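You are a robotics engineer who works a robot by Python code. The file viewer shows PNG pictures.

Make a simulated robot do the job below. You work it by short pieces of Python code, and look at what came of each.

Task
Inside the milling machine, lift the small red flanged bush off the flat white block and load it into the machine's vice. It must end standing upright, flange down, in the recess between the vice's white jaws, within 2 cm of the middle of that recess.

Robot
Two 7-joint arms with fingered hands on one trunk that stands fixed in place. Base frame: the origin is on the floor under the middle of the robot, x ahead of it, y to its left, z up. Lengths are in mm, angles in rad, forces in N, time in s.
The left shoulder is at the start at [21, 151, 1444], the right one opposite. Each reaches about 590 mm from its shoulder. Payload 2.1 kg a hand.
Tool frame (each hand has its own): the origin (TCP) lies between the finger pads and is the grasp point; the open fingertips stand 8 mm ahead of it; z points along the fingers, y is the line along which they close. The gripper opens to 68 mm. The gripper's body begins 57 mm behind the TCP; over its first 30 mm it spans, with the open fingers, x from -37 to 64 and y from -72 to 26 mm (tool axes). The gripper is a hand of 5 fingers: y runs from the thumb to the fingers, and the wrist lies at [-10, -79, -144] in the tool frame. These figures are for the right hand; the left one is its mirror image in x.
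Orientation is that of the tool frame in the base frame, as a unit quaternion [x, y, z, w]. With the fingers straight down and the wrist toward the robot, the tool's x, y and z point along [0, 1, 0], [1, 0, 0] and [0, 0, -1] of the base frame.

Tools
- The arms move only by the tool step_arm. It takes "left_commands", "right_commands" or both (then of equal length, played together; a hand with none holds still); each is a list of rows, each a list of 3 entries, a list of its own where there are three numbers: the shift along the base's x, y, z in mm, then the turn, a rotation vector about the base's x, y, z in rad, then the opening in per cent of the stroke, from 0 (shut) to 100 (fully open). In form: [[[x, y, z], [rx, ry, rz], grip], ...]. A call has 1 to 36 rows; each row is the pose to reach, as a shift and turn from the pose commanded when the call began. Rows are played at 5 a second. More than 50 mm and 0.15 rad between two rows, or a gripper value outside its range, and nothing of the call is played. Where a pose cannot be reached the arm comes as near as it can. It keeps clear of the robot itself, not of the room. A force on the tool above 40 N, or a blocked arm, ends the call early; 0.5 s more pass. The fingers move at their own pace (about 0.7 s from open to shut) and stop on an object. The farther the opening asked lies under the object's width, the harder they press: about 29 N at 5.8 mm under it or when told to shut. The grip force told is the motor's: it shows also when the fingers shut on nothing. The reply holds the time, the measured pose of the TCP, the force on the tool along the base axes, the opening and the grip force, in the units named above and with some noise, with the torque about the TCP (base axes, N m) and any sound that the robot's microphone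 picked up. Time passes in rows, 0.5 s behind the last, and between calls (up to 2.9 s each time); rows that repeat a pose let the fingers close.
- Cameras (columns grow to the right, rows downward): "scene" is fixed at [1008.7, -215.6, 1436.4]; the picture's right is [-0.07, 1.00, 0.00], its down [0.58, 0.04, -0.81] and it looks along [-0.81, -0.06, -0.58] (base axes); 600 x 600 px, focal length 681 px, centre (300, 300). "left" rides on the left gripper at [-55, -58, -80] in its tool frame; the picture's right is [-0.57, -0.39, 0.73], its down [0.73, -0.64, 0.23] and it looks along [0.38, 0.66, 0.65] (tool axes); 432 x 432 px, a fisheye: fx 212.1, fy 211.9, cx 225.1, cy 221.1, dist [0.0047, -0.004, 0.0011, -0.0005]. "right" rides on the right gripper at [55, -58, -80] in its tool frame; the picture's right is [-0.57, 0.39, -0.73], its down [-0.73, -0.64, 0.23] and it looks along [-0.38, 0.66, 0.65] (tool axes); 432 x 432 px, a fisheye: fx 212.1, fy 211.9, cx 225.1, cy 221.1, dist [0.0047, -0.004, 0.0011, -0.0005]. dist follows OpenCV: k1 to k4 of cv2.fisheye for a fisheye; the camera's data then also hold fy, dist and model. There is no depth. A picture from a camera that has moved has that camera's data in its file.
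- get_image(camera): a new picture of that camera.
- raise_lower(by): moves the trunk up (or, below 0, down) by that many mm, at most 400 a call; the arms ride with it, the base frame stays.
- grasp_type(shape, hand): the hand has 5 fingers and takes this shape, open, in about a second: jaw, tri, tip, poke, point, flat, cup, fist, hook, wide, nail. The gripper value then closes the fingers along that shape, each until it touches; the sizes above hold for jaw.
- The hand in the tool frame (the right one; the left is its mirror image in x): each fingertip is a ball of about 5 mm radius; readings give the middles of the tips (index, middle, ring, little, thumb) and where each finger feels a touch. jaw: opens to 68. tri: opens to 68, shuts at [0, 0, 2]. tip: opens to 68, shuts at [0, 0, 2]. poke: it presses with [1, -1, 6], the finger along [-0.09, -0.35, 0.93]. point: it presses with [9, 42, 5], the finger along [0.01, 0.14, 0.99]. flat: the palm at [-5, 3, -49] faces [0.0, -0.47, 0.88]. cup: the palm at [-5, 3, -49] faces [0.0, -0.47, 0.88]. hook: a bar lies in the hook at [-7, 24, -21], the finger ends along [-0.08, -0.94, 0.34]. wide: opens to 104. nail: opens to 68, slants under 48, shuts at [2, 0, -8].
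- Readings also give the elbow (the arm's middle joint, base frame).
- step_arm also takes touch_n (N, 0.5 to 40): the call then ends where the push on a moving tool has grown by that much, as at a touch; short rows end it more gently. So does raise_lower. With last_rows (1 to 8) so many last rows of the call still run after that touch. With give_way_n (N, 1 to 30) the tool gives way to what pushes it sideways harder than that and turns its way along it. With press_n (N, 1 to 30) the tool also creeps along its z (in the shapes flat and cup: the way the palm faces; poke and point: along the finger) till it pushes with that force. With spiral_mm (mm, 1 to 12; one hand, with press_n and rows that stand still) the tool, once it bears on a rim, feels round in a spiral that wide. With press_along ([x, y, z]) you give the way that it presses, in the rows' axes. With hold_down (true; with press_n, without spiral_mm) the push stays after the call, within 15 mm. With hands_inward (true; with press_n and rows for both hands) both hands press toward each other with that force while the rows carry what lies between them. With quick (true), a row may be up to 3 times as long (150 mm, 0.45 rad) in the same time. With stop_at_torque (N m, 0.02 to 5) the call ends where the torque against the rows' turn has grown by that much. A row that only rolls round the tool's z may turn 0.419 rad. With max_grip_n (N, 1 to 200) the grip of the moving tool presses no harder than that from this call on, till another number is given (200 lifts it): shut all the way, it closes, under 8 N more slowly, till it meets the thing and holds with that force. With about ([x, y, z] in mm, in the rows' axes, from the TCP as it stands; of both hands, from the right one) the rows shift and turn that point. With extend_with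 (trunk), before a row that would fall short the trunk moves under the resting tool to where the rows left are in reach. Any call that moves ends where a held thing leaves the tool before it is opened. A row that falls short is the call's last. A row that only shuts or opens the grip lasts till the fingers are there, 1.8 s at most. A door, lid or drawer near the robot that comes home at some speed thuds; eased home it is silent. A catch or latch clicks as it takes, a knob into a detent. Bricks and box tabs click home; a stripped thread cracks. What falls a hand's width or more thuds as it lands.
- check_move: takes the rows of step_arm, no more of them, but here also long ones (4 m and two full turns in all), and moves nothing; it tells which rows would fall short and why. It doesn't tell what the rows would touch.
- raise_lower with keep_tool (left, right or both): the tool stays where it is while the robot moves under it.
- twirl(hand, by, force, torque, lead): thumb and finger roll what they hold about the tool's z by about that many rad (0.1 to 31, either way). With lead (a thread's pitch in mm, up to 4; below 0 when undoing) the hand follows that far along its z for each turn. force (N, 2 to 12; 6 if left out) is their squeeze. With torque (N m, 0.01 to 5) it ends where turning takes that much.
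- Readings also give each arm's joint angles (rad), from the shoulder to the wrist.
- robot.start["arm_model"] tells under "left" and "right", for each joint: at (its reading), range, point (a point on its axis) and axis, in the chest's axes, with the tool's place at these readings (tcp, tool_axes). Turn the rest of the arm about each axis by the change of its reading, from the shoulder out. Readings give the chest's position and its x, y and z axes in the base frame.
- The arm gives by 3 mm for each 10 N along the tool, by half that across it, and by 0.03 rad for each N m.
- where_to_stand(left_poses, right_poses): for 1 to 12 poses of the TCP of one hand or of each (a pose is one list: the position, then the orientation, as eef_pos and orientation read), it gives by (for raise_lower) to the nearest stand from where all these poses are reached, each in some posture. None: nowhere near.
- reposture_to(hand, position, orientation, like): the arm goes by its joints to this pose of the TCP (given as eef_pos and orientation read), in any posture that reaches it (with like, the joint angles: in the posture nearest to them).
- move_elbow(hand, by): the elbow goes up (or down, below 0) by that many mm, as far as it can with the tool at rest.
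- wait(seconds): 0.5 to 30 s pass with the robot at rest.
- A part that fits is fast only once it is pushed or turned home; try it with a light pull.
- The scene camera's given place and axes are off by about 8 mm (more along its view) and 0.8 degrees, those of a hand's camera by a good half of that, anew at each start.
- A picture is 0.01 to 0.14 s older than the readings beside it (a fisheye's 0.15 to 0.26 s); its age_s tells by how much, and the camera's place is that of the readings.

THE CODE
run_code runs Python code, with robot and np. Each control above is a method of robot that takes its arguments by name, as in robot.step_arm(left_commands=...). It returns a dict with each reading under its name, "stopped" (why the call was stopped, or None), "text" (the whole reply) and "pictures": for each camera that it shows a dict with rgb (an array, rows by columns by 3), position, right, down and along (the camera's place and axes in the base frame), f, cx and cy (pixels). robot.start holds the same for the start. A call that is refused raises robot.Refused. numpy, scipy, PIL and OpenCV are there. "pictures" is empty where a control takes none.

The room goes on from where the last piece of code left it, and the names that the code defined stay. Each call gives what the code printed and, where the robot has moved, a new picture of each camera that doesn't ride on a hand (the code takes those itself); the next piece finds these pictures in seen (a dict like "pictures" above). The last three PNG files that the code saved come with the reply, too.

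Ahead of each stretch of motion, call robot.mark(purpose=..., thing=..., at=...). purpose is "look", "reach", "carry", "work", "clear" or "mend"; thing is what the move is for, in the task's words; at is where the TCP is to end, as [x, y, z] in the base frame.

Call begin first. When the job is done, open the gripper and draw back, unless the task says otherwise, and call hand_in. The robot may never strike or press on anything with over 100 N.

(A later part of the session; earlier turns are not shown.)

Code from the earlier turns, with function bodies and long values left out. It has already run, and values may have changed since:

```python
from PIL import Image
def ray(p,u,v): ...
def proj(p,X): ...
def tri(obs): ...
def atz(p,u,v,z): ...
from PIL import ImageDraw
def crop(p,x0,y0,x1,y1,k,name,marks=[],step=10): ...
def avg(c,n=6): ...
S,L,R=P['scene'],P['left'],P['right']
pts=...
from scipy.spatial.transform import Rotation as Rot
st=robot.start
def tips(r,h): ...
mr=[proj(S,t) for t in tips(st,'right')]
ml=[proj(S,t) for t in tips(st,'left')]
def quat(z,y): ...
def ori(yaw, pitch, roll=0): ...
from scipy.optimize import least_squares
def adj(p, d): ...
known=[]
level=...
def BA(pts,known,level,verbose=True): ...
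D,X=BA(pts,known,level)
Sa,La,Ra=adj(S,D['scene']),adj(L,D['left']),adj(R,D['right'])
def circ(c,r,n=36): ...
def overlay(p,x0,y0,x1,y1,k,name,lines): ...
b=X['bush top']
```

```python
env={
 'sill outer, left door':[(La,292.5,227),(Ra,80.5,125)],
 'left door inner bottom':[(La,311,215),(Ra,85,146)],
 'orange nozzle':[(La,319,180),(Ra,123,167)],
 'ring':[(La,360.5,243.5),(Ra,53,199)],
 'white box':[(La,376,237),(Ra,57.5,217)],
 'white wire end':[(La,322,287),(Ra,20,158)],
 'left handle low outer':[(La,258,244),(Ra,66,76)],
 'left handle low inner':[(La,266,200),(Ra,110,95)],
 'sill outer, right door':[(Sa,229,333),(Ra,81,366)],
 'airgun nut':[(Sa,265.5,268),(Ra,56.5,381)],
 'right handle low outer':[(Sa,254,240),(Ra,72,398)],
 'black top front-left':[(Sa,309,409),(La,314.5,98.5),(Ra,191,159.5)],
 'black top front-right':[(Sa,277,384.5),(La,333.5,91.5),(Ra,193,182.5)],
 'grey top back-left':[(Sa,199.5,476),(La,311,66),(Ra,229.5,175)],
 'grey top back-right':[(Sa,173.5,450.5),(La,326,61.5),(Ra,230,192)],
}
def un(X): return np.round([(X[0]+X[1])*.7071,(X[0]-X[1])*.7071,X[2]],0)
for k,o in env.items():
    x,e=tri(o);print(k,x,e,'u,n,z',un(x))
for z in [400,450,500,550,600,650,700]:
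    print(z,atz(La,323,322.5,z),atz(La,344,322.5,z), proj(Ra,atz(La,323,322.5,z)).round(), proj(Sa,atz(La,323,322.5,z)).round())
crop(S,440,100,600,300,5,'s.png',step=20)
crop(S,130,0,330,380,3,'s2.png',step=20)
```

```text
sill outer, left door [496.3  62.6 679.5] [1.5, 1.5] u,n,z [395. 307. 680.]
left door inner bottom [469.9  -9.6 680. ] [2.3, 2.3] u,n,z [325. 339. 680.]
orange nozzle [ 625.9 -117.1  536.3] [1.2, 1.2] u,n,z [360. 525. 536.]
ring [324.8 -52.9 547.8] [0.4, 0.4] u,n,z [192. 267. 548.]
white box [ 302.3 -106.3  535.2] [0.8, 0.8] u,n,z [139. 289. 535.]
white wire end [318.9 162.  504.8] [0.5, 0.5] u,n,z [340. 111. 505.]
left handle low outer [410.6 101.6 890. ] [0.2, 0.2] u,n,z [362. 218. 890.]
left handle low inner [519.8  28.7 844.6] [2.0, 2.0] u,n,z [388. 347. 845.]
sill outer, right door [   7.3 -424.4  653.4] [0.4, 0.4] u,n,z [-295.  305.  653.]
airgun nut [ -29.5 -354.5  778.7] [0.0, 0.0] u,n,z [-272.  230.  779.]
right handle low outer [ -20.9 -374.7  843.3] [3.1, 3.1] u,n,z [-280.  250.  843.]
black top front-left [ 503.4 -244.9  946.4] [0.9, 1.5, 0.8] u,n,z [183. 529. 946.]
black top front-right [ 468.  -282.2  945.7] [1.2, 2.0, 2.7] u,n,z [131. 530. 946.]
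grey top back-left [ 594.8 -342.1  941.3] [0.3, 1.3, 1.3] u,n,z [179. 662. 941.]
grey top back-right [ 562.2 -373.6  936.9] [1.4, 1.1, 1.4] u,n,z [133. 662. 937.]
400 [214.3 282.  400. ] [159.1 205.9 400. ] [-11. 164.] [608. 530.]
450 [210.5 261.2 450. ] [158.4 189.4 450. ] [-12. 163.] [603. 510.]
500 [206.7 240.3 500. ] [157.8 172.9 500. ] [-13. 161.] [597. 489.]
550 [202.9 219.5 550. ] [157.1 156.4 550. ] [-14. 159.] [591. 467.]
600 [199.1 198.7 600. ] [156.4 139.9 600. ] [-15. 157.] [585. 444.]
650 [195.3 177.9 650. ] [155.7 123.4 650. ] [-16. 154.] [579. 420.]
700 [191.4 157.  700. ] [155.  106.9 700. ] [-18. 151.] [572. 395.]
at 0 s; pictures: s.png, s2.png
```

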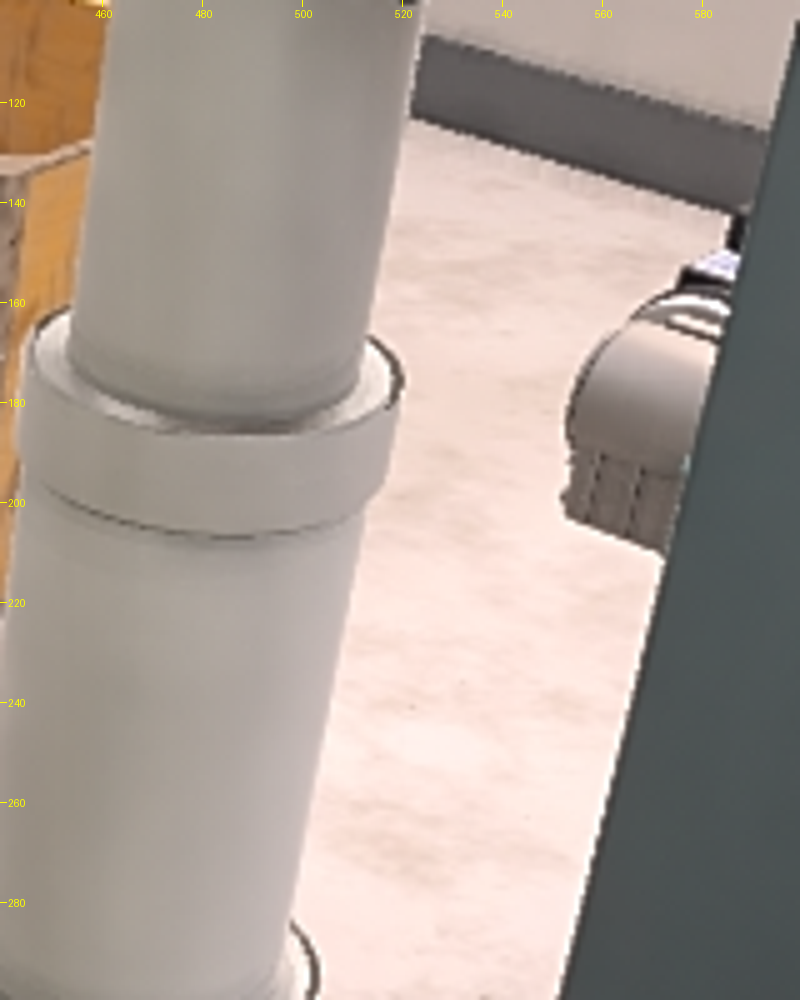

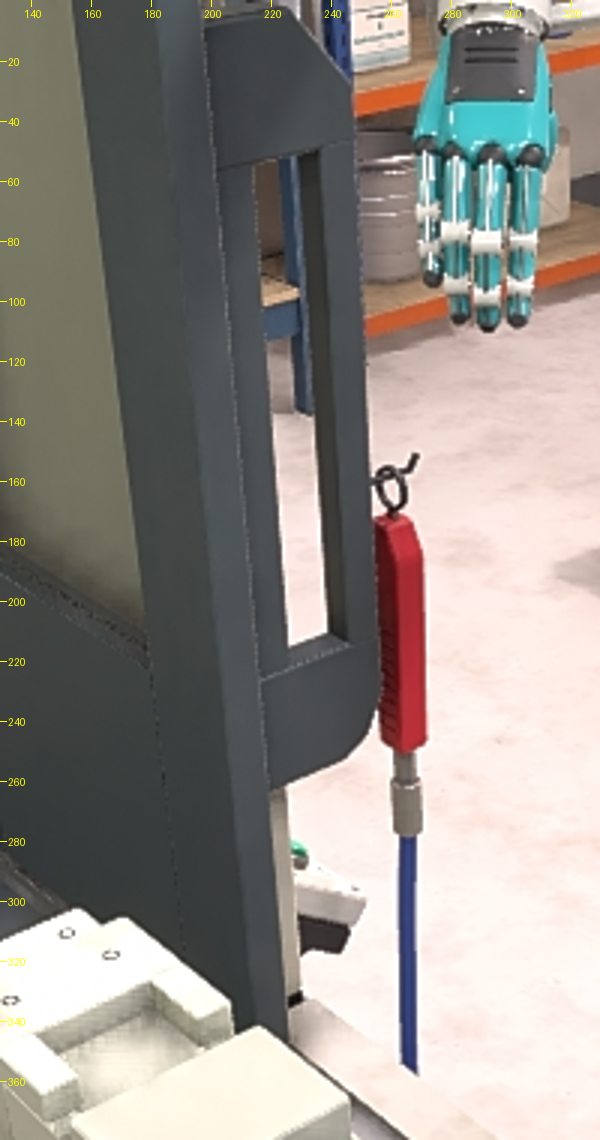

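```python
import time
t0=time.time()
def wts(p,Ro,h='right'):
    r=robot.where_to_stand(**{h+'_poses':[list(map(float,p))+list(Ro.as_quat())]})
    return r.get('by')
for z in [1444,1200,1000,900,834,750,650]:
    print(z,[(x,wts([x,-151,z],ori(0,61))) for x in [560,590,600,610,630,660,700,750]])
print(time.time()-t0)
```

```text
1444 [(560, 0.0), (590, None), (600, None), (610, None), (630, None), (660, None), (700, None), (750, None)]
1200 [(560, -300.0), (590, -300.0), (600, None), (610, None), (630, None), (660, None), (700, None), (750, None)]
1000 [(560, -500.0), (590, -500.0), (600, -500.0), (610, -500.0), (630, None), (660, None), (700, None), (750, None)]
900 [(560, -500.0), (590, -600.0), (600, -600.0), (610, -600.0), (630, -600.0), (660, None), (700, None), (750, None)]
834 [(560, -600.0), (590, -600.0), (600, -600.0), (610, -600.0), (630, -600.0), (660, None), (700, None), (750, None)]
750 [(560, -600.0), (590, -600.0), (600, -600.0), (610, -600.0), (630, -600.0), (660, None), (700, None), (750, None)]
650 [(560, -600.0), (590, -600.0), (600, None), (610, None), (630, None), (660, None), (700, None), (750, None)]
11.70165491104126
at 0 s; pictures: scene
```

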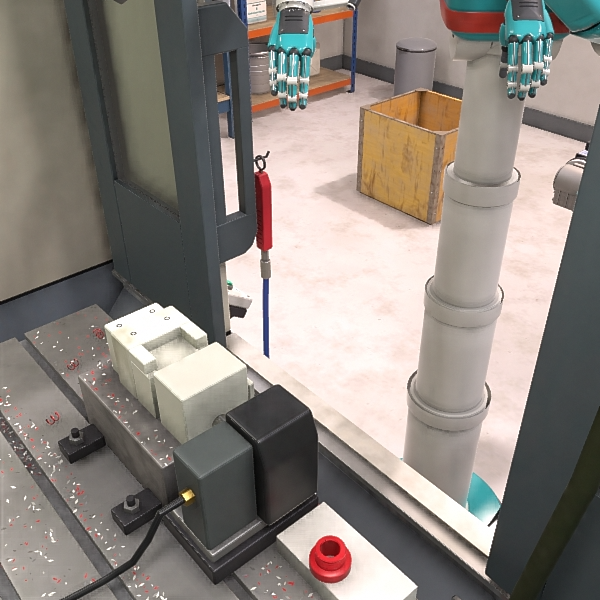

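```python
def maxx(z,by,pitch=61,y=-151):
    lo,hi=500,720
    while hi-lo>2:
        m=(lo+hi)/2;r=wts([m,y,z],ori(0,pitch))
        if r is not None and r>=by: lo=m
        else: hi=m
    return lo,wts([lo,y,z],ori(0,pitch))
for by in [0,-200,-300,-400,-500,-600]:
    print(by,maxx(1444+by,by))
for z in [900,870,810,780,750]:
    print(z,maxx(z,-700))
```

```text
0 (585.9375, 0.0)
-200 (592.8125, -200.0)
-300 (601.40625, -300.0)
-400 (611.71875, -400.0)
-500 (625.46875, -500.0)
-600 (642.65625, -600.0)
900 (637.5, -600.0)
870 (640.9375, -600.0)
810 (642.65625, -600.0)
780 (639.21875, -600.0)
750 (632.34375, -600.0)
at 0 s; pictures: scene
```

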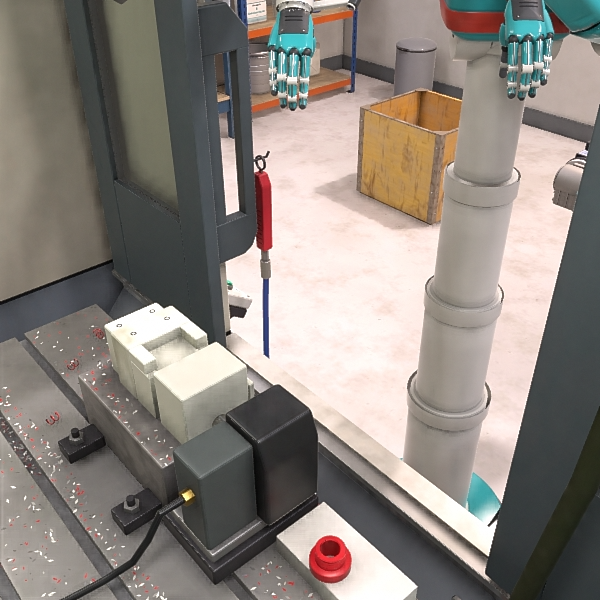

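```python
AM=st['arm_model']
def fk(h,q):
    m=AM[h];T=np.eye(4);ps=[]
    for i in range(7):
        a=np.array(m['axis'][i]);a=a/np.linalg.norm(a);p=np.array(m['point'][i])
        ps.append((T@np.r_[p,1])[:3])
        Rm=Rot.from_rotvec(a*(q[i]-m['at'][i])).as_matrix();M=np.eye(4);M[:3,:3]=Rm;M[:3,3]=p-Rm@p;T=T@M
    tcp=(T@np.r_[m['tcp'],1])[:3];A=T[:3,:3]@np.array(m['tool_axes']).T
    return tcp,A,np.array(ps)
for e in [0.035,0.2,0.3,0.4,0.5,0.6,0.8,1.0,1.5,2.376]:
    q=list(AM['right']['at']);q[3]=e;t,A,ps=fk('right',q)
    print(e,np.linalg.norm(ps[5]-ps[1]).round(1))
t,A,ps=fk('right',AM['right']['at']);print((ps-t)@A)
t,A,ps=fk('right',[0,0,0,0,0,0,0]);print(ps.round(1),t.round(1),A.round(2))
def side(head,lean,tilt=0):
    # z leans by 'lean' from straight down toward heading 'head'; y level, to the right; tilt>0 raises the finger side
    l=np.radians(lean)
    R0=Rot.from_matrix(np.c_[[np.cos(l),0,np.sin(l)],[0,-1,0],[np.sin(l),0,-np.cos(l)]])
    return Rot.from_euler('z',head,degrees=True)*Rot.from_euler('x',-tilt,degrees=True)*R0
for tilt in [0,10,20]:
  for lean in [20,30,40,50,60]:
    print(tilt,lean,[(hd,wts([595,-217,835],side(hd,lean,tilt))) for hd in [-15,0,15,30,45,60]])
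```

```text
0.035 420.9
0.2 423.0
0.3 422.9
0.4 421.7
0.5 419.5
0.6 416.3
0.8 406.7
1.0 393.0
1.5 342.1
2.376 204.5
[[ 179.10678 -182.511   -263.28558]
 [ 119.90645 -182.6287  -263.19022]
 [  69.95728 -216.9046  -238.16289]
 [ -55.09532 -275.8454  -168.15647]
 [ -53.87124 -208.966   -150.09176]
 [  -9.91249  -79.2161  -143.82972]
 [  -9.93508  -46.1222   -99.89559]]
[[ 1.810e+01 -8.900e+01  4.000e-01]
 [ 1.810e+01 -1.482e+02  5.000e-01]
 [ 1.820e+01 -1.482e+02 -6.500e+01]
 [ 4.380e+01 -1.486e+02 -2.179e+02]
 [ 1.850e+01 -1.487e+02 -2.824e+02]
 [ 1.870e+01 -1.489e+02 -4.195e+02]
 [ 1.880e+01 -1.491e+02 -4.745e+02]] [  -4.4 -139.3 -582.1] [[ 0.   0.8 -0.6]
 [ 1.  -0.  -0. ]
 [-0.  -0.6 -0.8]]
0 20 [(-15, None), (0, None), (15, None), (30, None), (45, None), (60, None)]
0 30 [(-15, None), (0, None), (15, None), (30, None), (45, None), (60, None)]
0 40 [(-15, None), (0, None), (15, None), (30, None), (45, None), (60, None)]
0 50 [(-15, None), (0, None), (15, -600.0), (30, -600.0), (45, -600.0), (60, None)]
0 60 [(-15, None), (0, -600.0), (15, -600.0), (30, -600.0), (45, -600.0), (60, None)]
10 20 [(-15, None), (0, None), (15, None), (30, None), (45, None), (60, None)]
10 30 [(-15, None), (0, None), (15, None), (30, None), (45, None), (60, None)]
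10 40 [(-15, None), (0, None), (15, None), (30, -600.0), (45, -600.0), (60, None)]
10 50 [(-15, None), (0, None), (15, -600.0), (30, -600.0), (45, -600.0), (60, None)]
10 60 [(-15, None), (0, -600.0), (15, -600.0), (30, -600.0), (45, -600.0), (60, -600.0)]
20 20 [(-15, None), (0, None), (15, None), (30, None), (45, None), (60, -600.0)]
20 30 [(-15, None), (0, None), (15, None), (30, -600.0), (45, -600.0), (60, -600.0)]
20 40 [(-15, None), (0, None), (15, -600.0), (30, -600.0), (45, -600.0), (60, -600.0)]
20 50 [(-15, None), (0, None), (15, -600.0), (30, -600.0), (45, -600.0), (60, -600.0)]
20 60 [(-15, None), (0, -600.0), (15, -600.0), (30, -600.0), (45, -600.0), (60, -600.0)]
at 0 s; pictures: scene
```

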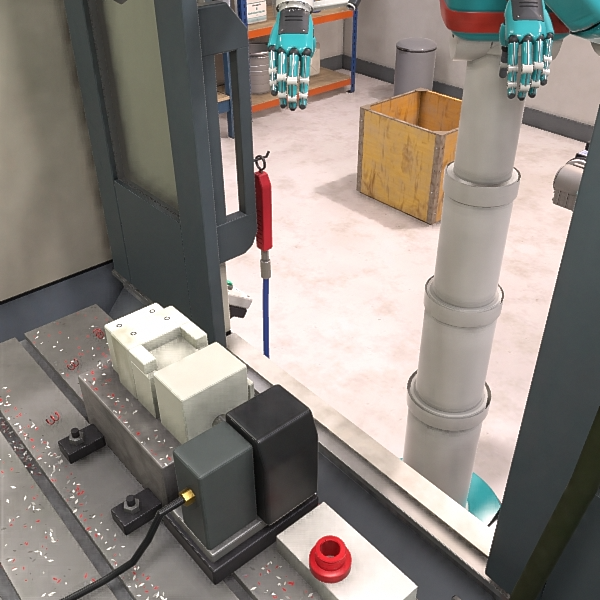

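```python
cur={'right':(np.array(st['right_eef_pos']),Rot.from_quat(st['right_orientation'])),'left':(np.array(st['left_eef_pos']),Rot.from_quat(st['left_orientation']))}
def row(h,p,Ro,g=100):
    p0,R0=cur[h]
    return [list(map(float,np.array(p)-p0)),list(map(float,(Ro*R0.inv()).as_rotvec())),float(g)]
for x in [580,590,600,610,630]:
    r=robot.check_move(right_commands=[row('right',[x,-151,1444],ori(0,61))]);print(x,r['text'])
for Ro in [ori(0,0),ori(0,20),ori(-7,25),side(30,30,10)]:
    r=robot.check_move(right_commands=[row('right',[595,-217,835],Ro)]);print(r['text'])
print(r.keys())
```

```text
580 every row is in reach
right fingertips at the last pose, as now bent (base frame): [[598.0, -146.0, 1477.0], [599.0, -157.0, 1477.0], [597.0, -168.0, 1478.0], [585.0, -178.0, 1482.0], [560.0, -150.0, 1410.0]]
590 every row is in reach
right fingertips at the last pose, as now bent (base frame): [[608.0, -146.0, 1477.0], [609.0, -157.0, 1477.0], [607.0, -168.0, 1478.0], [595.0, -178.0, 1482.0], [570.0, -150.0, 1410.0]]
600 every row is in reach
right fingertips at the last pose, as now bent (base frame): [[618.0, -146.0, 1477.0], [619.0, -157.0, 1477.0], [617.0, -168.0, 1478.0], [605.0, -178.0, 1482.0], [580.0, -150.0, 1410.0]]
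610 every row is in reach
right fingertips at the last pose, as now bent (base frame): [[628.0, -146.0, 1477.0], [629.0, -157.0, 1477.0], [627.0, -168.0, 1478.0], [615.0, -178.0, 1482.0], [590.0, -150.0, 1410.0]]
630 right hand would fall short: row 1 (row 1: the arm is stretched; short by 24.0 mm and 0.052 rad; no clear posture reaches the last pose from here; with extend_with the robot looks for a place from which the rows are in reach)
right fingertips at the last pose, as now bent (base frame): [[648.0, -146.0, 1477.0], [649.0, -157.0, 1477.0], [647.0, -168.0, 1478.0], [635.0, -178.0, 1482.0], [610.0, -150.0, 1410.0]]
right hand would fall short: row 1 (row 1: the arm is stretched; short by 270.0 mm and 0.0 rad; no clear posture reaches the last pose from here; with extend_with the robot looks for a place from which the rows are in reach)
right fingertips at the last pose, as now bent (base frame): [[631.0, -212.0, 833.0], [632.0, -223.0, 832.0], [632.0, -234.0, 835.0], [630.0, -244.0, 847.0], [554.0, -216.0, 834.0]]
right hand would fall short: row 1 (row 1: the arm is stretched; short by 270.0 mm and 0.175 rad; the last pose is in reach with the trunk moved by -500.0 mm; with extend_with the robot looks for a place from which the rows are in reach)
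right fingertips at the last pose, as now bent (base frame): [[629.0, -212.0, 846.0], [631.0, -223.0, 846.0], [630.0, -234.0, 849.0], [624.0, -244.0, 859.0], [557.0, -216.0, 821.0]]
right hand would fall short: row 1 (row 1: the arm is stretched; short by 266.0 mm and 0.227 rad; the last pose is in reach with the trunk moved by -450.0 mm; with extend_with the robot looks for a place from which the rows are in reach)
right fingertips at the last pose, as now bent (base frame): [[628.0, -216.0, 850.0], [628.0, -227.0, 849.0], [626.0, -238.0, 852.0], [618.0, -247.0, 862.0], [558.0, -212.0, 818.0]]
right hand would fall short: row 1 (row 1: the arm is stretched; short by 261.0 mm and 0.576 rad; the last pose is in reach with the trunk moved by -500.0 mm; with extend_with the robot looks for a place from which the rows are in reach)
right fingertips at the last pose, as now bent (base frame): [[615.0, -246.0, 842.0], [609.0, -252.0, 836.0], [599.0, -258.0, 833.0], [585.0, -263.0, 838.0], [574.0, -182.0, 828.0]]
dict_keys(['stopped', 'text', 'right hand would fall short', 'right fingertips at the last pose, as now bent (base frame)', 'pictures'])
at 0 s; pictures: scene
```

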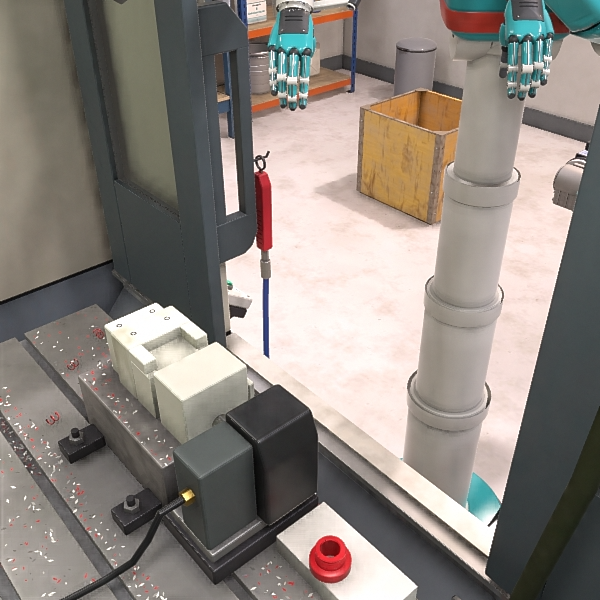

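```python
def att(yaw,tilt,lean):
    # y axis: heading yaw, raised by tilt; lean about tool y (>0 lowers the little-finger side)
    Rr=ori(yaw,tilt)
    for s in (1,-1):
        Q=Rr*Rot.from_euler('y',s*lean,degrees=True)
        if Q.as_matrix()[2,0]*lean>=0: return Q
def shoulder(by): return np.array([20.3+57*(by/600)**2,-150.7,1444.6+by])
W=np.array([-10,-79,-144.])
def boxdist(p):
    u,n,z=(p[0]+p[1])*.7071,(p[0]-p[1])*.7071,p[2]
    d=np.array([max(128-u,0,u-186),max(515-n,0,n-665),max(z-948,0)])
    return np.linalg.norm(d)
body=[[x,y,z] for x in (-37,16) for (y,z) in [(26,-57),(0,-87),(-30,-70),(-20,-100),(45,-30),(40,0)]]
G=np.array([595,-217,835.])
for tilt in [4,8,12]:
  for lean in [-40,-35,-30,-25,-20,20,25,30]:
    out=[]
    for yaw in range(-80,61,2):
        Q=att(yaw,tilt,lean);w=G+Q.apply(W)
        ds=[(np.linalg.norm(w-shoulder(by)),by) for by in range(-450,-660,-25)]
        out.append((min(ds),yaw,w,Q))
    out.sort(key=lambda a:a[0]);(d,by),yaw,w,Q=out[0]
    print(tilt,lean,'yaw',yaw,'reach',round(d),by,'wrist',w.round(),'wrist-box',boxdist(w).round(),'body-box',min(boxdist(G+Q.apply(b_)) for b_ in body).round(),'cam h',Q.apply([55,-58,-80])[2].round())
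for z in [500,525,550,575,600,625,650]:
    c=atz(La,323,322.5,z);rad=np.linalg.norm(atz(La,323,301,z)-c)
    pp=np.array([proj(Ra,a) for a in circ(c,rad)]);i=pp[:,0].argmax();print(z,c,rad.round(),pp[i].round(1))
crop(R,0,120,80,220,8,'r.png')
```

```text
4 -40 yaw 38 reach 412 -575 wrist [ 474. -204.  946.] wrist-box 36.0 body-box 48.0 cam h 22.0
4 -35 yaw 34 reach 420 -575 wrist [ 481. -204.  953.] wrist-box 32.0 body-box 48.0 cam h 30.0
4 -30 yaw 28 reach 428 -550 wrist [ 488. -202.  959.] wrist-box 33.0 body-box 48.0 cam h 38.0
4 -25 yaw 24 reach 434 -550 wrist [ 493. -206.  964.] wrist-box 31.0 body-box 47.0 cam h 45.0
4 -20 yaw 18 reach 440 -550 wrist [ 499. -206.  968.] wrist-box 33.0 body-box 45.0 cam h 52.0
4 20 yaw -40 reach 430 -550 wrist [ 490. -205.  961.] wrist-box 31.0 body-box 10.0 cam h 90.0
4 25 yaw -46 reach 423 -575 wrist [ 484. -203.  955.] wrist-box 33.0 body-box 6.0 cam h 91.0
4 30 yaw -50 reach 415 -575 wrist [ 477. -202.  949.] wrist-box 36.0 body-box 2.0 cam h 93.0
8 -40 yaw 34 reach 406 -575 wrist [ 469. -199.  940.] wrist-box 42.0 body-box 45.0 cam h 18.0
8 -35 yaw 30 reach 413 -575 wrist [ 475. -200.  946.] wrist-box 38.0 body-box 45.0 cam h 26.0
8 -30 yaw 26 reach 420 -575 wrist [ 481. -202.  952.] wrist-box 34.0 body-box 44.0 cam h 33.0
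8 -25 yaw 20 reach 426 -550 wrist [ 486. -201.  957.] wrist-box 34.0 body-box 43.0 cam h 41.0
8 -20 yaw 16 reach 431 -550 wrist [ 490. -206.  961.] wrist-box 31.0 body-box 41.0 cam h 48.0
8 20 yaw -38 reach 422 -575 wrist [ 483. -204.  955.] wrist-box 32.0 body-box 9.0 cam h 85.0
8 25 yaw -44 reach 416 -575 wrist [ 478. -201.  949.] wrist-box 37.0 body-box 5.0 cam h 87.0
8 30 yaw -48 reach 409 -575 wrist [ 472. -200.  943.] wrist-box 40.0 body-box 1.0 cam h 88.0
12 -40 yaw 32 reach 399 -575 wrist [ 464. -199.  933.] wrist-box 46.0 body-box 41.0 cam h 13.0
12 -35 yaw 28 reach 406 -575 wrist [ 469. -200.  940.] wrist-box 42.0 body-box 40.0 cam h 21.0
12 -30 yaw 24 reach 412 -575 wrist [ 474. -202.  945.] wrist-box 38.0 body-box 40.0 cam h 29.0
12 -25 yaw 18 reach 417 -575 wrist [ 479. -200.  950.] wrist-box 37.0 body-box 39.0 cam h 36.0
12 -20 yaw 14 reach 422 -575 wrist [ 482. -204.  954.] wrist-box 32.0 body-box 37.0 cam h 43.0
12 20 yaw -36 reach 414 -575 wrist [ 476. -203.  948.] wrist-box 36.0 body-box 7.0 cam h 80.0
12 25 yaw -42 reach 408 -575 wrist [ 471. -200.  942.] wrist-box 41.0 body-box 4.0 cam h 82.0
12 30 yaw -46 reach 402 -575 wrist [ 466. -200.  936.] wrist-box 44.0 body-box 0.0 cam h 83.0
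500 [206.7 240.3 500. ] 83.0 [  6.8 157.7]
525 [204.8 229.9 525. ] 80.0 [  6.3 156.7]
550 [202.9 219.5 550. ] 78.0 [  5.7 155.6]
575 [201.  209.1 575. ] 75.0 [  5.2 154.5]
600 [199.1 198.7 600. ] 72.0 [  4.5 153.3]
625 [197.2 188.3 625. ] 69.0 [  3.8 152.1]
650 [195.3 177.9 650. ] 67.0 [  3.1 150.7]
at 0 s; pictures: r.png
```

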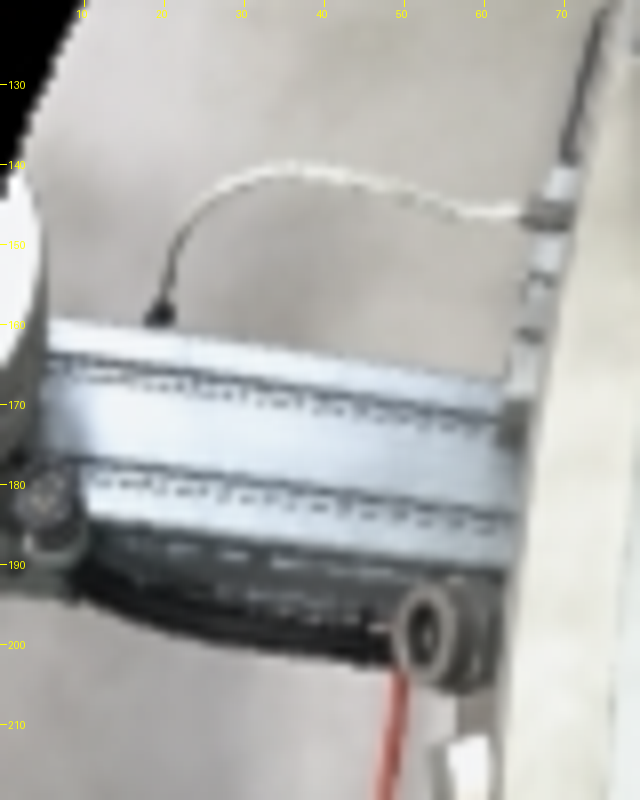

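```python
from scipy.spatial.transform import Slerp
def xy(u,n,z): return np.array([(u+n)*.70711,(u-n)*.70711,z])
def atu(p,px,py,u):
    o,d=ray(p,px,py);e=np.array([.70711,.70711,0]);return o+d*(u-o@e)/(d@e)
for px in [(225,2),(246,28),(254,240),(199,5)]: print('handle',un(atu(Sa,*px,-265)))
for z in [1000,1050,1100,1150]: print('spindle',un(atz(Ra,323,168,z)))
for k,o in {'box front bottom left':[(Sa,317,494),(La,329.5,127.5),(Ra,162.5,175)],'box front bottom right':[(La,351.5,121),(Ra,163.5,198)],
            'box back top left':[(Sa,259,441),(La,311,80.5),(Ra,213,167)]}.items():
    x,e=tri(o);print(k,x,e,un(x))
for px in [(318,436),(309,409)]: print(un(atu(Sa,*px,183)))
def path(h,way,n,g0,g1,start=None):
    # smooth path through waypoints [(pos,rot),...]; eased ends
    from scipy.interpolate import CubicSpline, PchipInterpolator
    p0,R0=start or cur[h]
    Ps=np.array([p0]+[np.array(w[0],float) for w in way]);Rs=Rot.concatenate([R0]+[w[1] for w in way])
    d=np.r_[0,np.cumsum(np.maximum(np.linalg.norm(np.diff(Ps,axis=0),axis=1),1e-3))];d/=d[-1]
    cs=PchipInterpolator(d,Ps) if len(Ps)>2 else (lambda s:Ps[0]+s*(Ps[1]-Ps[0]))
    sl=Slerp(d,Rs);rows=[]
    for i in range(1,n+1):
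        t=i/n;s=min(1,0.35*t+0.65*(1-np.cos(np.pi*t))/2)
        rows.append(row(h,cs(s),sl(s),g0+(g1-g0)*s))
    a=np.array([[0,0,0]]+[r[0] for r in rows]);rr=Rot.from_rotvec([[0,0,0]]+[r[1] for r in rows])
    print('max step',np.linalg.norm(np.diff(a,axis=0),axis=1).max().round(1),(rr[1:]*rr[:-1].inv()).magnitude().max().round(3))
    return rows
def upd(r):
    for h in ['left','right']:
        if h+'_eef_pos' in r: cur[h]=(np.array(r[h+'_eef_pos']),Rot.from_quat(r[h+'_orientation']))
    global last
    last=r
for yaw in [36,30,26,22,18]:
    Q=att(yaw,5,-39);w=G+Q.apply(W)
    print(yaw,np.linalg.norm(w-shoulder(-575)).round(1),np.linalg.norm(w-shoulder(-600)).round(1),w.round(),un(w),boxdist(w).round(),'cam',un(G+Q.apply([55,-58,-80])))
QG=att(26,5,-39)
W1=xy(235,440,1180)
rows=path('right',[(W1,QG)],12,100,80)
print(W1,robot.check_move(right_commands=rows)['text'])
```

```text
handle [-265.  288. 1243.]
handle [-265.  254. 1203.]
handle [-265.  258.  851.]
handle [-265.  331. 1245.]
spindle [ 452. 1555. 1000.]
spindle [ 356. 1305. 1050.]
spindle [ 259. 1055. 1100.]
spindle [ 162.  805. 1150.]
box front bottom left [ 514.9 -235.7  826.7] [1.9, 2.4, 1.0] [197. 531. 827.]
box front bottom right [ 462.  -279.8  838.2] [1.3, 1.3] [129. 525. 838.]
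box back top left [ 551.5 -291.9  946.3] [1.2, 0.6, 0.6] [184. 596. 946.]
[183. 515. 896.]
[183. 528. 945.]
36 412.1 412.9 [ 474. -202.  946.] [192. 478. 946.] 37.0 cam [222. 473. 857.]
30 412.8 413.7 [ 476. -190.  946.] [203. 471. 946.] 47.0 cam [233. 469. 857.]
26 414.3 415.1 [ 479. -182.  946.] [210. 467. 946.] 54.0 cam [241. 467. 857.]
22 416.5 417.3 [ 481. -174.  946.] [218. 463. 946.] 61.0 cam [248. 465. 857.]
18 419.4 420.1 [ 485. -166.  946.] [226. 460. 946.] 68.0 cam [256. 464. 857.]
max step 33.9 0.091
[ 477.29925 -144.95755 1180.     ] every row is in reach
right fingertips at the last pose, as now bent (base frame): [[509.0, -125.0, 1180.0], [513.0, -133.0, 1186.0], [515.0, -140.0, 1195.0], [512.0, -141.0, 1210.0], [441.0, -161.0, 1176.0]]
at 0 s; pictures: scene
```

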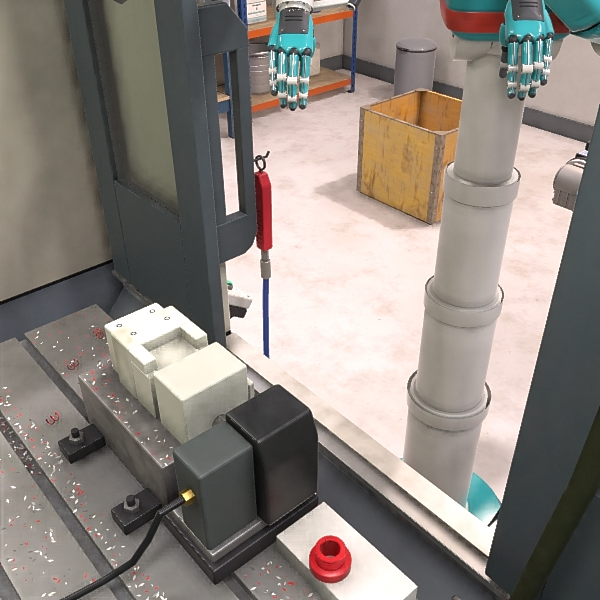

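```python
x,e=tri([(La,303,191),(Ra,114,146)]);print('rod low end',un(x),e)
robot.mark(purpose='reach',thing='small red flanged bush',at=[595,-217,835])
r=robot.grasp_type(shape='tip',hand='right');upd(r);print(r['text'])
rows=path('right',[(W1,QG)],12,100,80)
r=robot.step_arm(right_commands=rows);upd(r);print(r['text'])
R1=avg('right',4);R1['name']='right';r1=r
Image.fromarray(R1['rgb']).resize((864,864),Image.BICUBIC).save('r.png')
```

```text
rod low end [393. 455. 614.] [1.1, 1.1]
time: 0.9
left_eef_pos: [206.6, -29.0, 1197.6]
left_orientation: [0.708, 0.706, 0.001, -0.001]
left_contact_force: [-0.5, 0.3, -0.2]
left_wrist_torque: [0.0, 0.06, -0.01]
left_opening: 67.6
left_finger_force: 0.0
left_shape: jaw
left_fingertips: [[-3.9, 38.0, 2.1], [7.1, 38.9, 3.6], [18.6, 40.1, -0.2], [28.3, 36.7, -12.7], [-0.1, -39.2, 1.6]]
left_joint angles: [0.216, 0.086, -1.145, 2.274, -0.393, -1.981, 0.953]
left_elbow: [78.1, 147.1, 1231.0]
right_eef_pos: [206.7, -273.2, 1180.6]
right_orientation: [0.706, 0.708, 0.0, -0.002]
right_contact_force: [-1.3, 0.3, 0.4]
right_wrist_torque: [0.03, -0.02, -0.04]
right_opening: 65.4
right_finger_force: 0.1
right_shape: tip
right_fingertips: [[-0.3, 37.8, 1.5], [-6.1, -2.3, -28.6], [-16.1, -4.1, -35.4], [-23.9, -6.0, -35.3], [-0.1, -39.3, 0.7]]
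right_joint angles: [-0.935, 0.873, 0.541, 2.375, 0.689, -0.92, 0.414]
right_elbow: [-71.1, -325.8, 1351.3]
trunk travel left (down, up): [-683.0, 221.0]
chest position: [2.1, -2.5, 1444.6]
chest axes: [[1.0, 0.0, -0.0068], [0.0, 1.0, 0.0018], [0.0068, -0.0018, 1.0]]
max step 33.9 0.091
time: 4.5
left_eef_pos: [206.8, -28.7, 1197.6]
left_orientation: [0.708, 0.706, 0.001, -0.001]
left_contact_force: [-0.4, -0.5, -0.8]
left_wrist_torque: [0.0, -0.01, 0.01]
left_opening: 67.6
left_finger_force: 0.1
left_shape: jaw
left_fingertips: [[-3.9, 38.0, 2.1], [7.1, 38.9, 3.6], [18.6, 40.1, -0.2], [28.3, 36.7, -12.7], [-0.1, -39.2, 1.6]]
left_joint angles: [0.213, 0.084, -1.155, 2.276, -0.403, -1.986, 0.955]
left_elbow: [77.3, 146.8, 1232.1]
right_eef_pos: [476.5, -143.8, 1180.6]
right_orientation: [0.511, 0.791, -0.141, 0.307]
right_contact_force: [0.2, 0.0, -0.4]
right_wrist_torque: [-0.02, 0.03, 0.0]
right_opening: 54.4
right_finger_force: 0.1
right_shape: tip
right_fingertips: [[0.6, 32.4, 2.8], [-6.1, -2.1, -30.9], [-16.3, -5.1, -36.1], [-24.8, -5.5, -39.9], [-0.1, -32.7, 2.0]]
right_joint angles: [0.719, 0.307, -0.749, 1.262, -0.084, -0.99, 0.094]
right_elbow: [176.2, -201.8, 1295.9]
right joints allow a turn about the tool's z of: [1.222, -1.047]
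trunk travel left (down, up): [-683.0, 221.0]
chest position: [5.0, -0.5, 1443.9]
chest axes: [[1.0, 0.0, -0.0087], [0.0, 1.0, 0.0008], [0.0087, -0.0008, 1.0]]
at 4 s; pictures: scene, r.png
```

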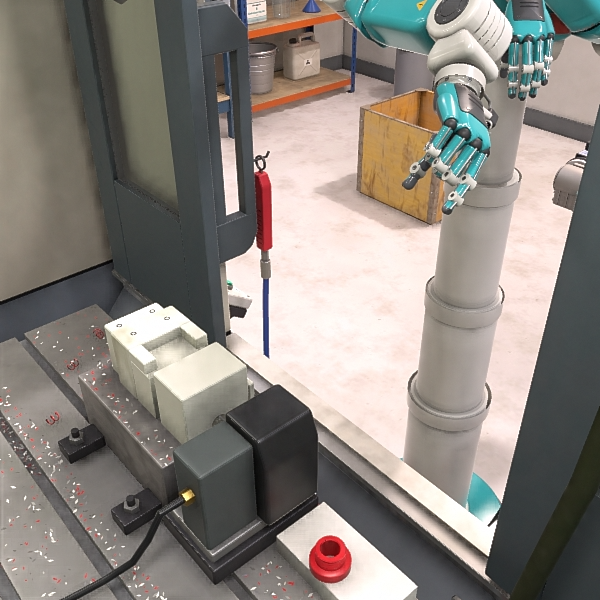

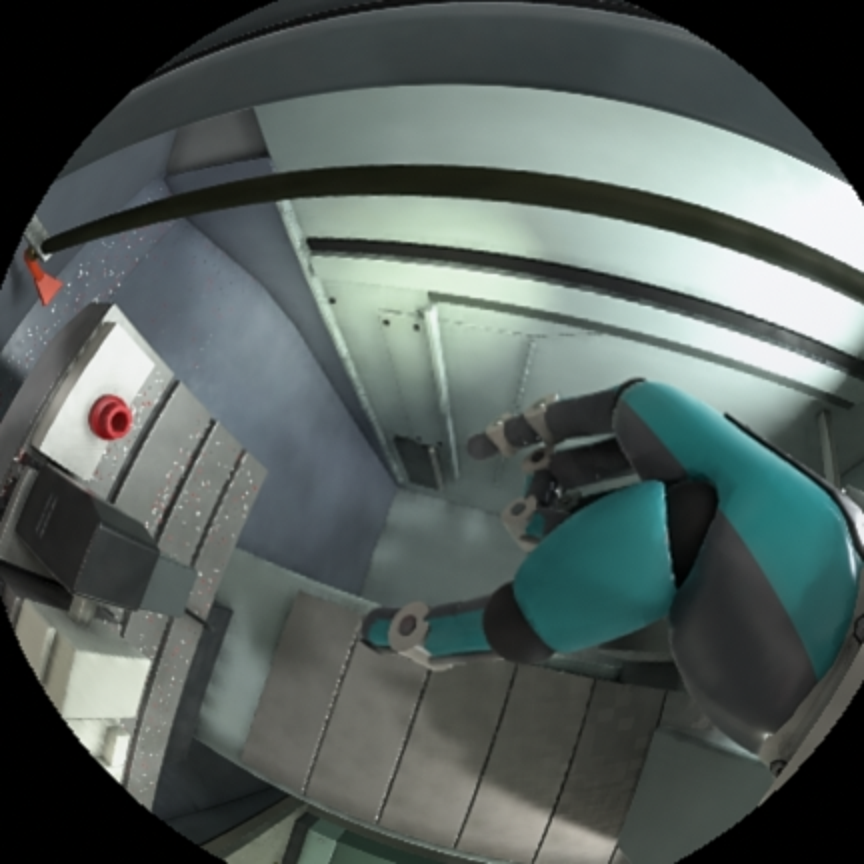

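```python
S1=avg('scene',3);S1['name']='scene'
S1a=adj(S1,D['scene'])
p,Q=cur['right']
mk=[proj(S1a,t) for t in tips(r1,'right')]+[proj(S1a,p+Q.apply(W)),proj(S1a,p+Q.apply([-10,-46,-100])),proj(S1a,p+Q.apply([55,-58,-80]))]
print(np.round(mk,1),(p+Q.apply(W)-S1a['position'])@S1a['along'])
crop(S1,380,0,540,225,5,'s.png',mk)
r=robot.raise_lower(by=-375,keep_tool='right');upd(r);print(r['text']);r2=r
L2=avg('left',3);L2['name']='left'
Image.fromarray(L2['rgb']).resize((864,864),Image.BICUBIC).save('l.png')
```

```text
[[446.7 211.8]
 [443.2 161.4]
 [437.5 149.3]
 [433.6 140.3]
 [407.3 185.6]
 [468.7  29.8]
 [460.1  78.8]
 [481.9 132.4]] 620.7373659461366
time: 10.4
left_eef_pos: [207.1, -29.2, 821.7]
left_orientation: [0.708, 0.706, 0.001, -0.001]
left_contact_force: [0.8, -0.1, -0.2]
left_wrist_torque: [0.0, -0.01, -0.01]
left_opening: 67.6
left_finger_force: 0.0
left_shape: jaw
left_fingertips: [[-3.9, 38.0, 2.1], [7.1, 38.9, 3.6], [18.6, 40.1, -0.2], [28.3, 36.7, -12.7], [-0.1, -39.2, 1.6]]
left_joint angles: [0.232, 0.075, -1.211, 2.33, -0.508, -2.011, 0.935]
left_elbow: [80.7, 145.6, 851.7]
right_eef_pos: [477.4, -142.4, 1181.9]
right_orientation: [0.511, 0.791, -0.141, 0.307]
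right_contact_force: [-0.5, -0.2, -0.1]
right_wrist_torque: [0.01, 0.0, 0.0]
right_opening: 54.4
right_finger_force: 0.1
right_shape: tip
right_fingertips: [[0.6, 32.4, 2.8], [-6.1, -2.1, -30.9], [-16.3, -5.1, -36.1], [-24.8, -5.5, -39.9], [-0.1, -32.7, 2.0]]
right_joint angles: [1.861, 0.161, -0.546, 1.079, 0.335, -1.789, -0.389]
right_elbow: [253.9, -173.5, 1131.8]
trunk travel left (down, up): [-308.0, 596.0]
chest position: [26.9, -1.5, 1070.2]
chest axes: [[0.9943, 0.0001, -0.1067], [0.0, 1.0, 0.0006], [0.1067, -0.0006, 0.9943]]
at 10 s; pictures: scene, s.png, l.png
```

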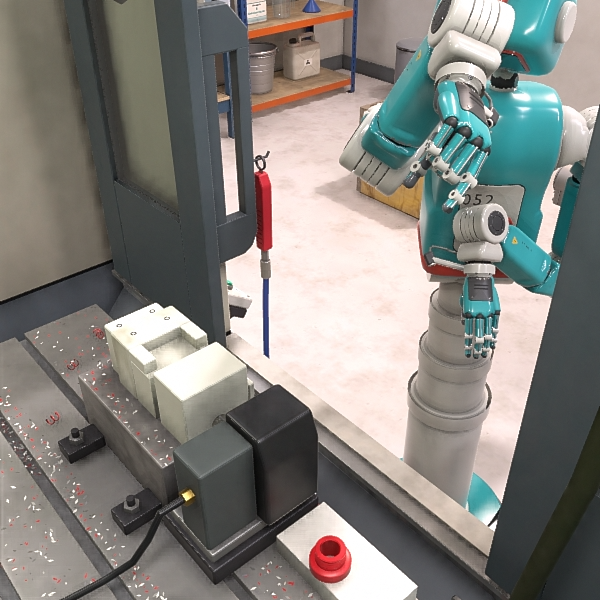

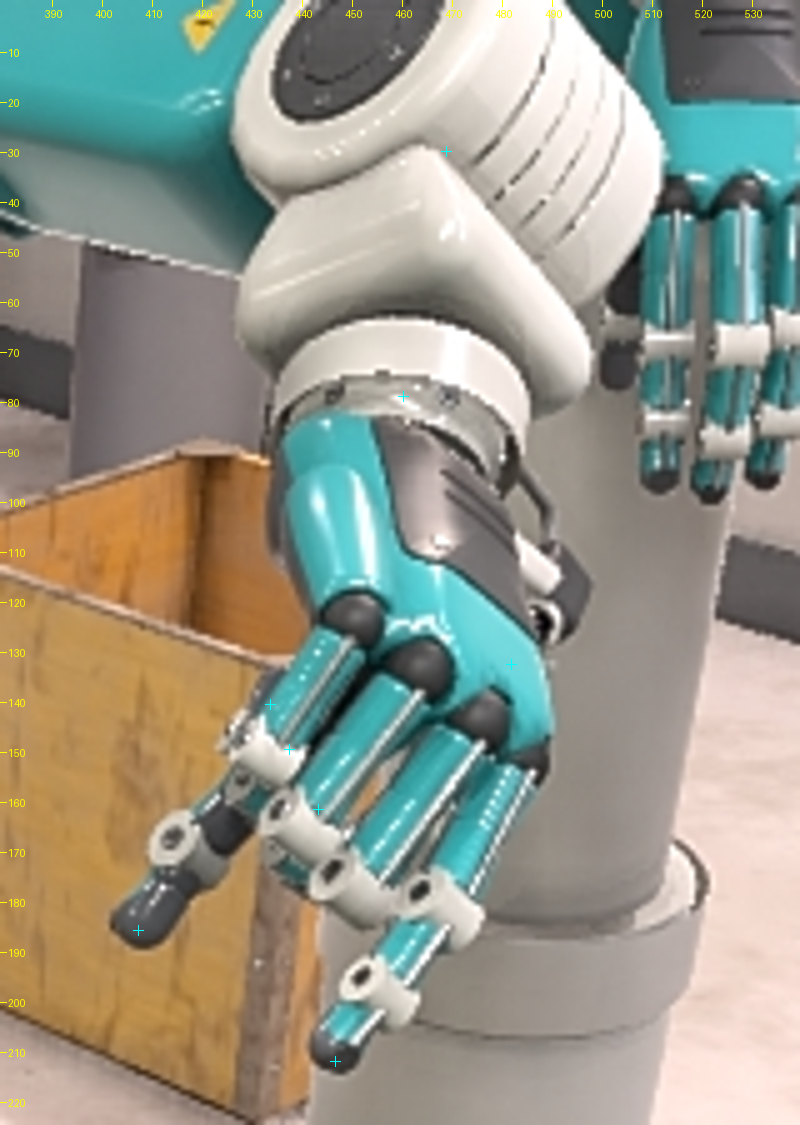

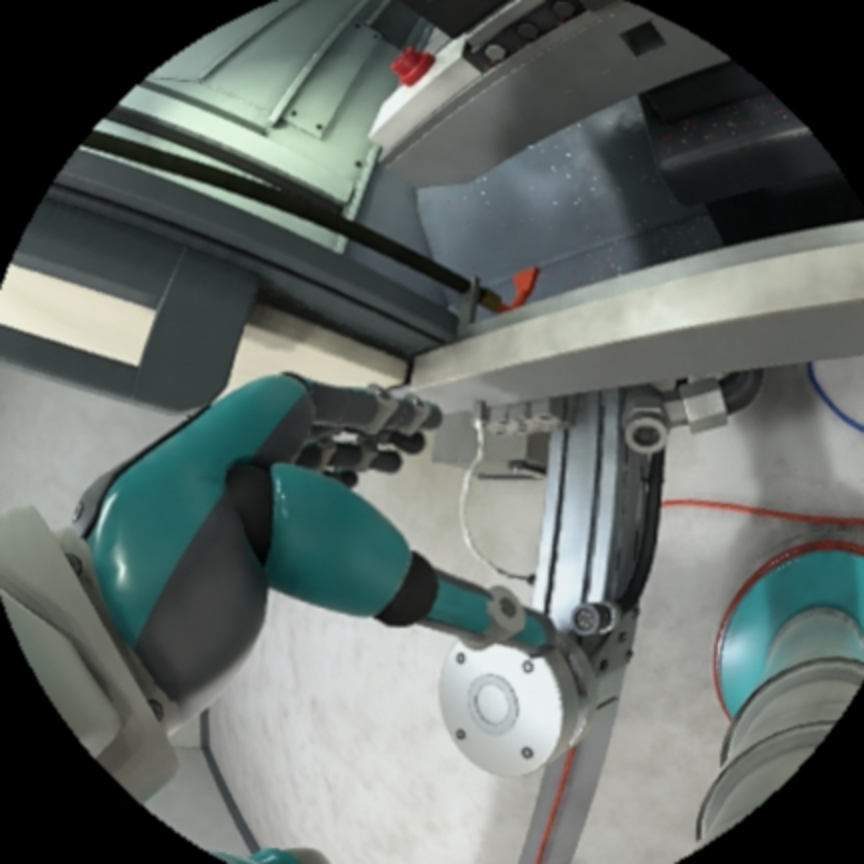

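```python
L2a=adj(L2,D['left'])
for a,b_ in [((310.5,311),(230,329)),((333.5,310),(263.7,333)),((333.8,335),(263.2,376)),((310.5,335),(230,367)),((360.5,243.5),(323,218)),((348,296),(293,309))]:
    print(tri([(La,*a),(L2a,*b_)]))
crop(L2,175,5,255,85,12,'l.png')
crop(R1,10,140,110,260,9,'r.png')
S2=avg('scene',3);S2['name']='scene'
crop(S2,400,100,600,400,4,'s.png',[proj(Sa,r2['left_elbow'])],step=20)
```

```text
(array([256.2, 210.1, 607.9]), [0.5, 0.5])
(array([210.6, 142.2, 608.4]), [0.1, 0.1])
(array([142.7, 187.8, 608.4]), [0.4, 0.4])
(array([188.3, 257.9, 606.3]), [0.2, 0.2])
(array([332.7, -49. , 514.7]), [2.6, 2.6])
(array([218.7,  83.5, 584.9]), [0.7, 0.7])
at 10 s; pictures: l.png, r.png, s.png
```

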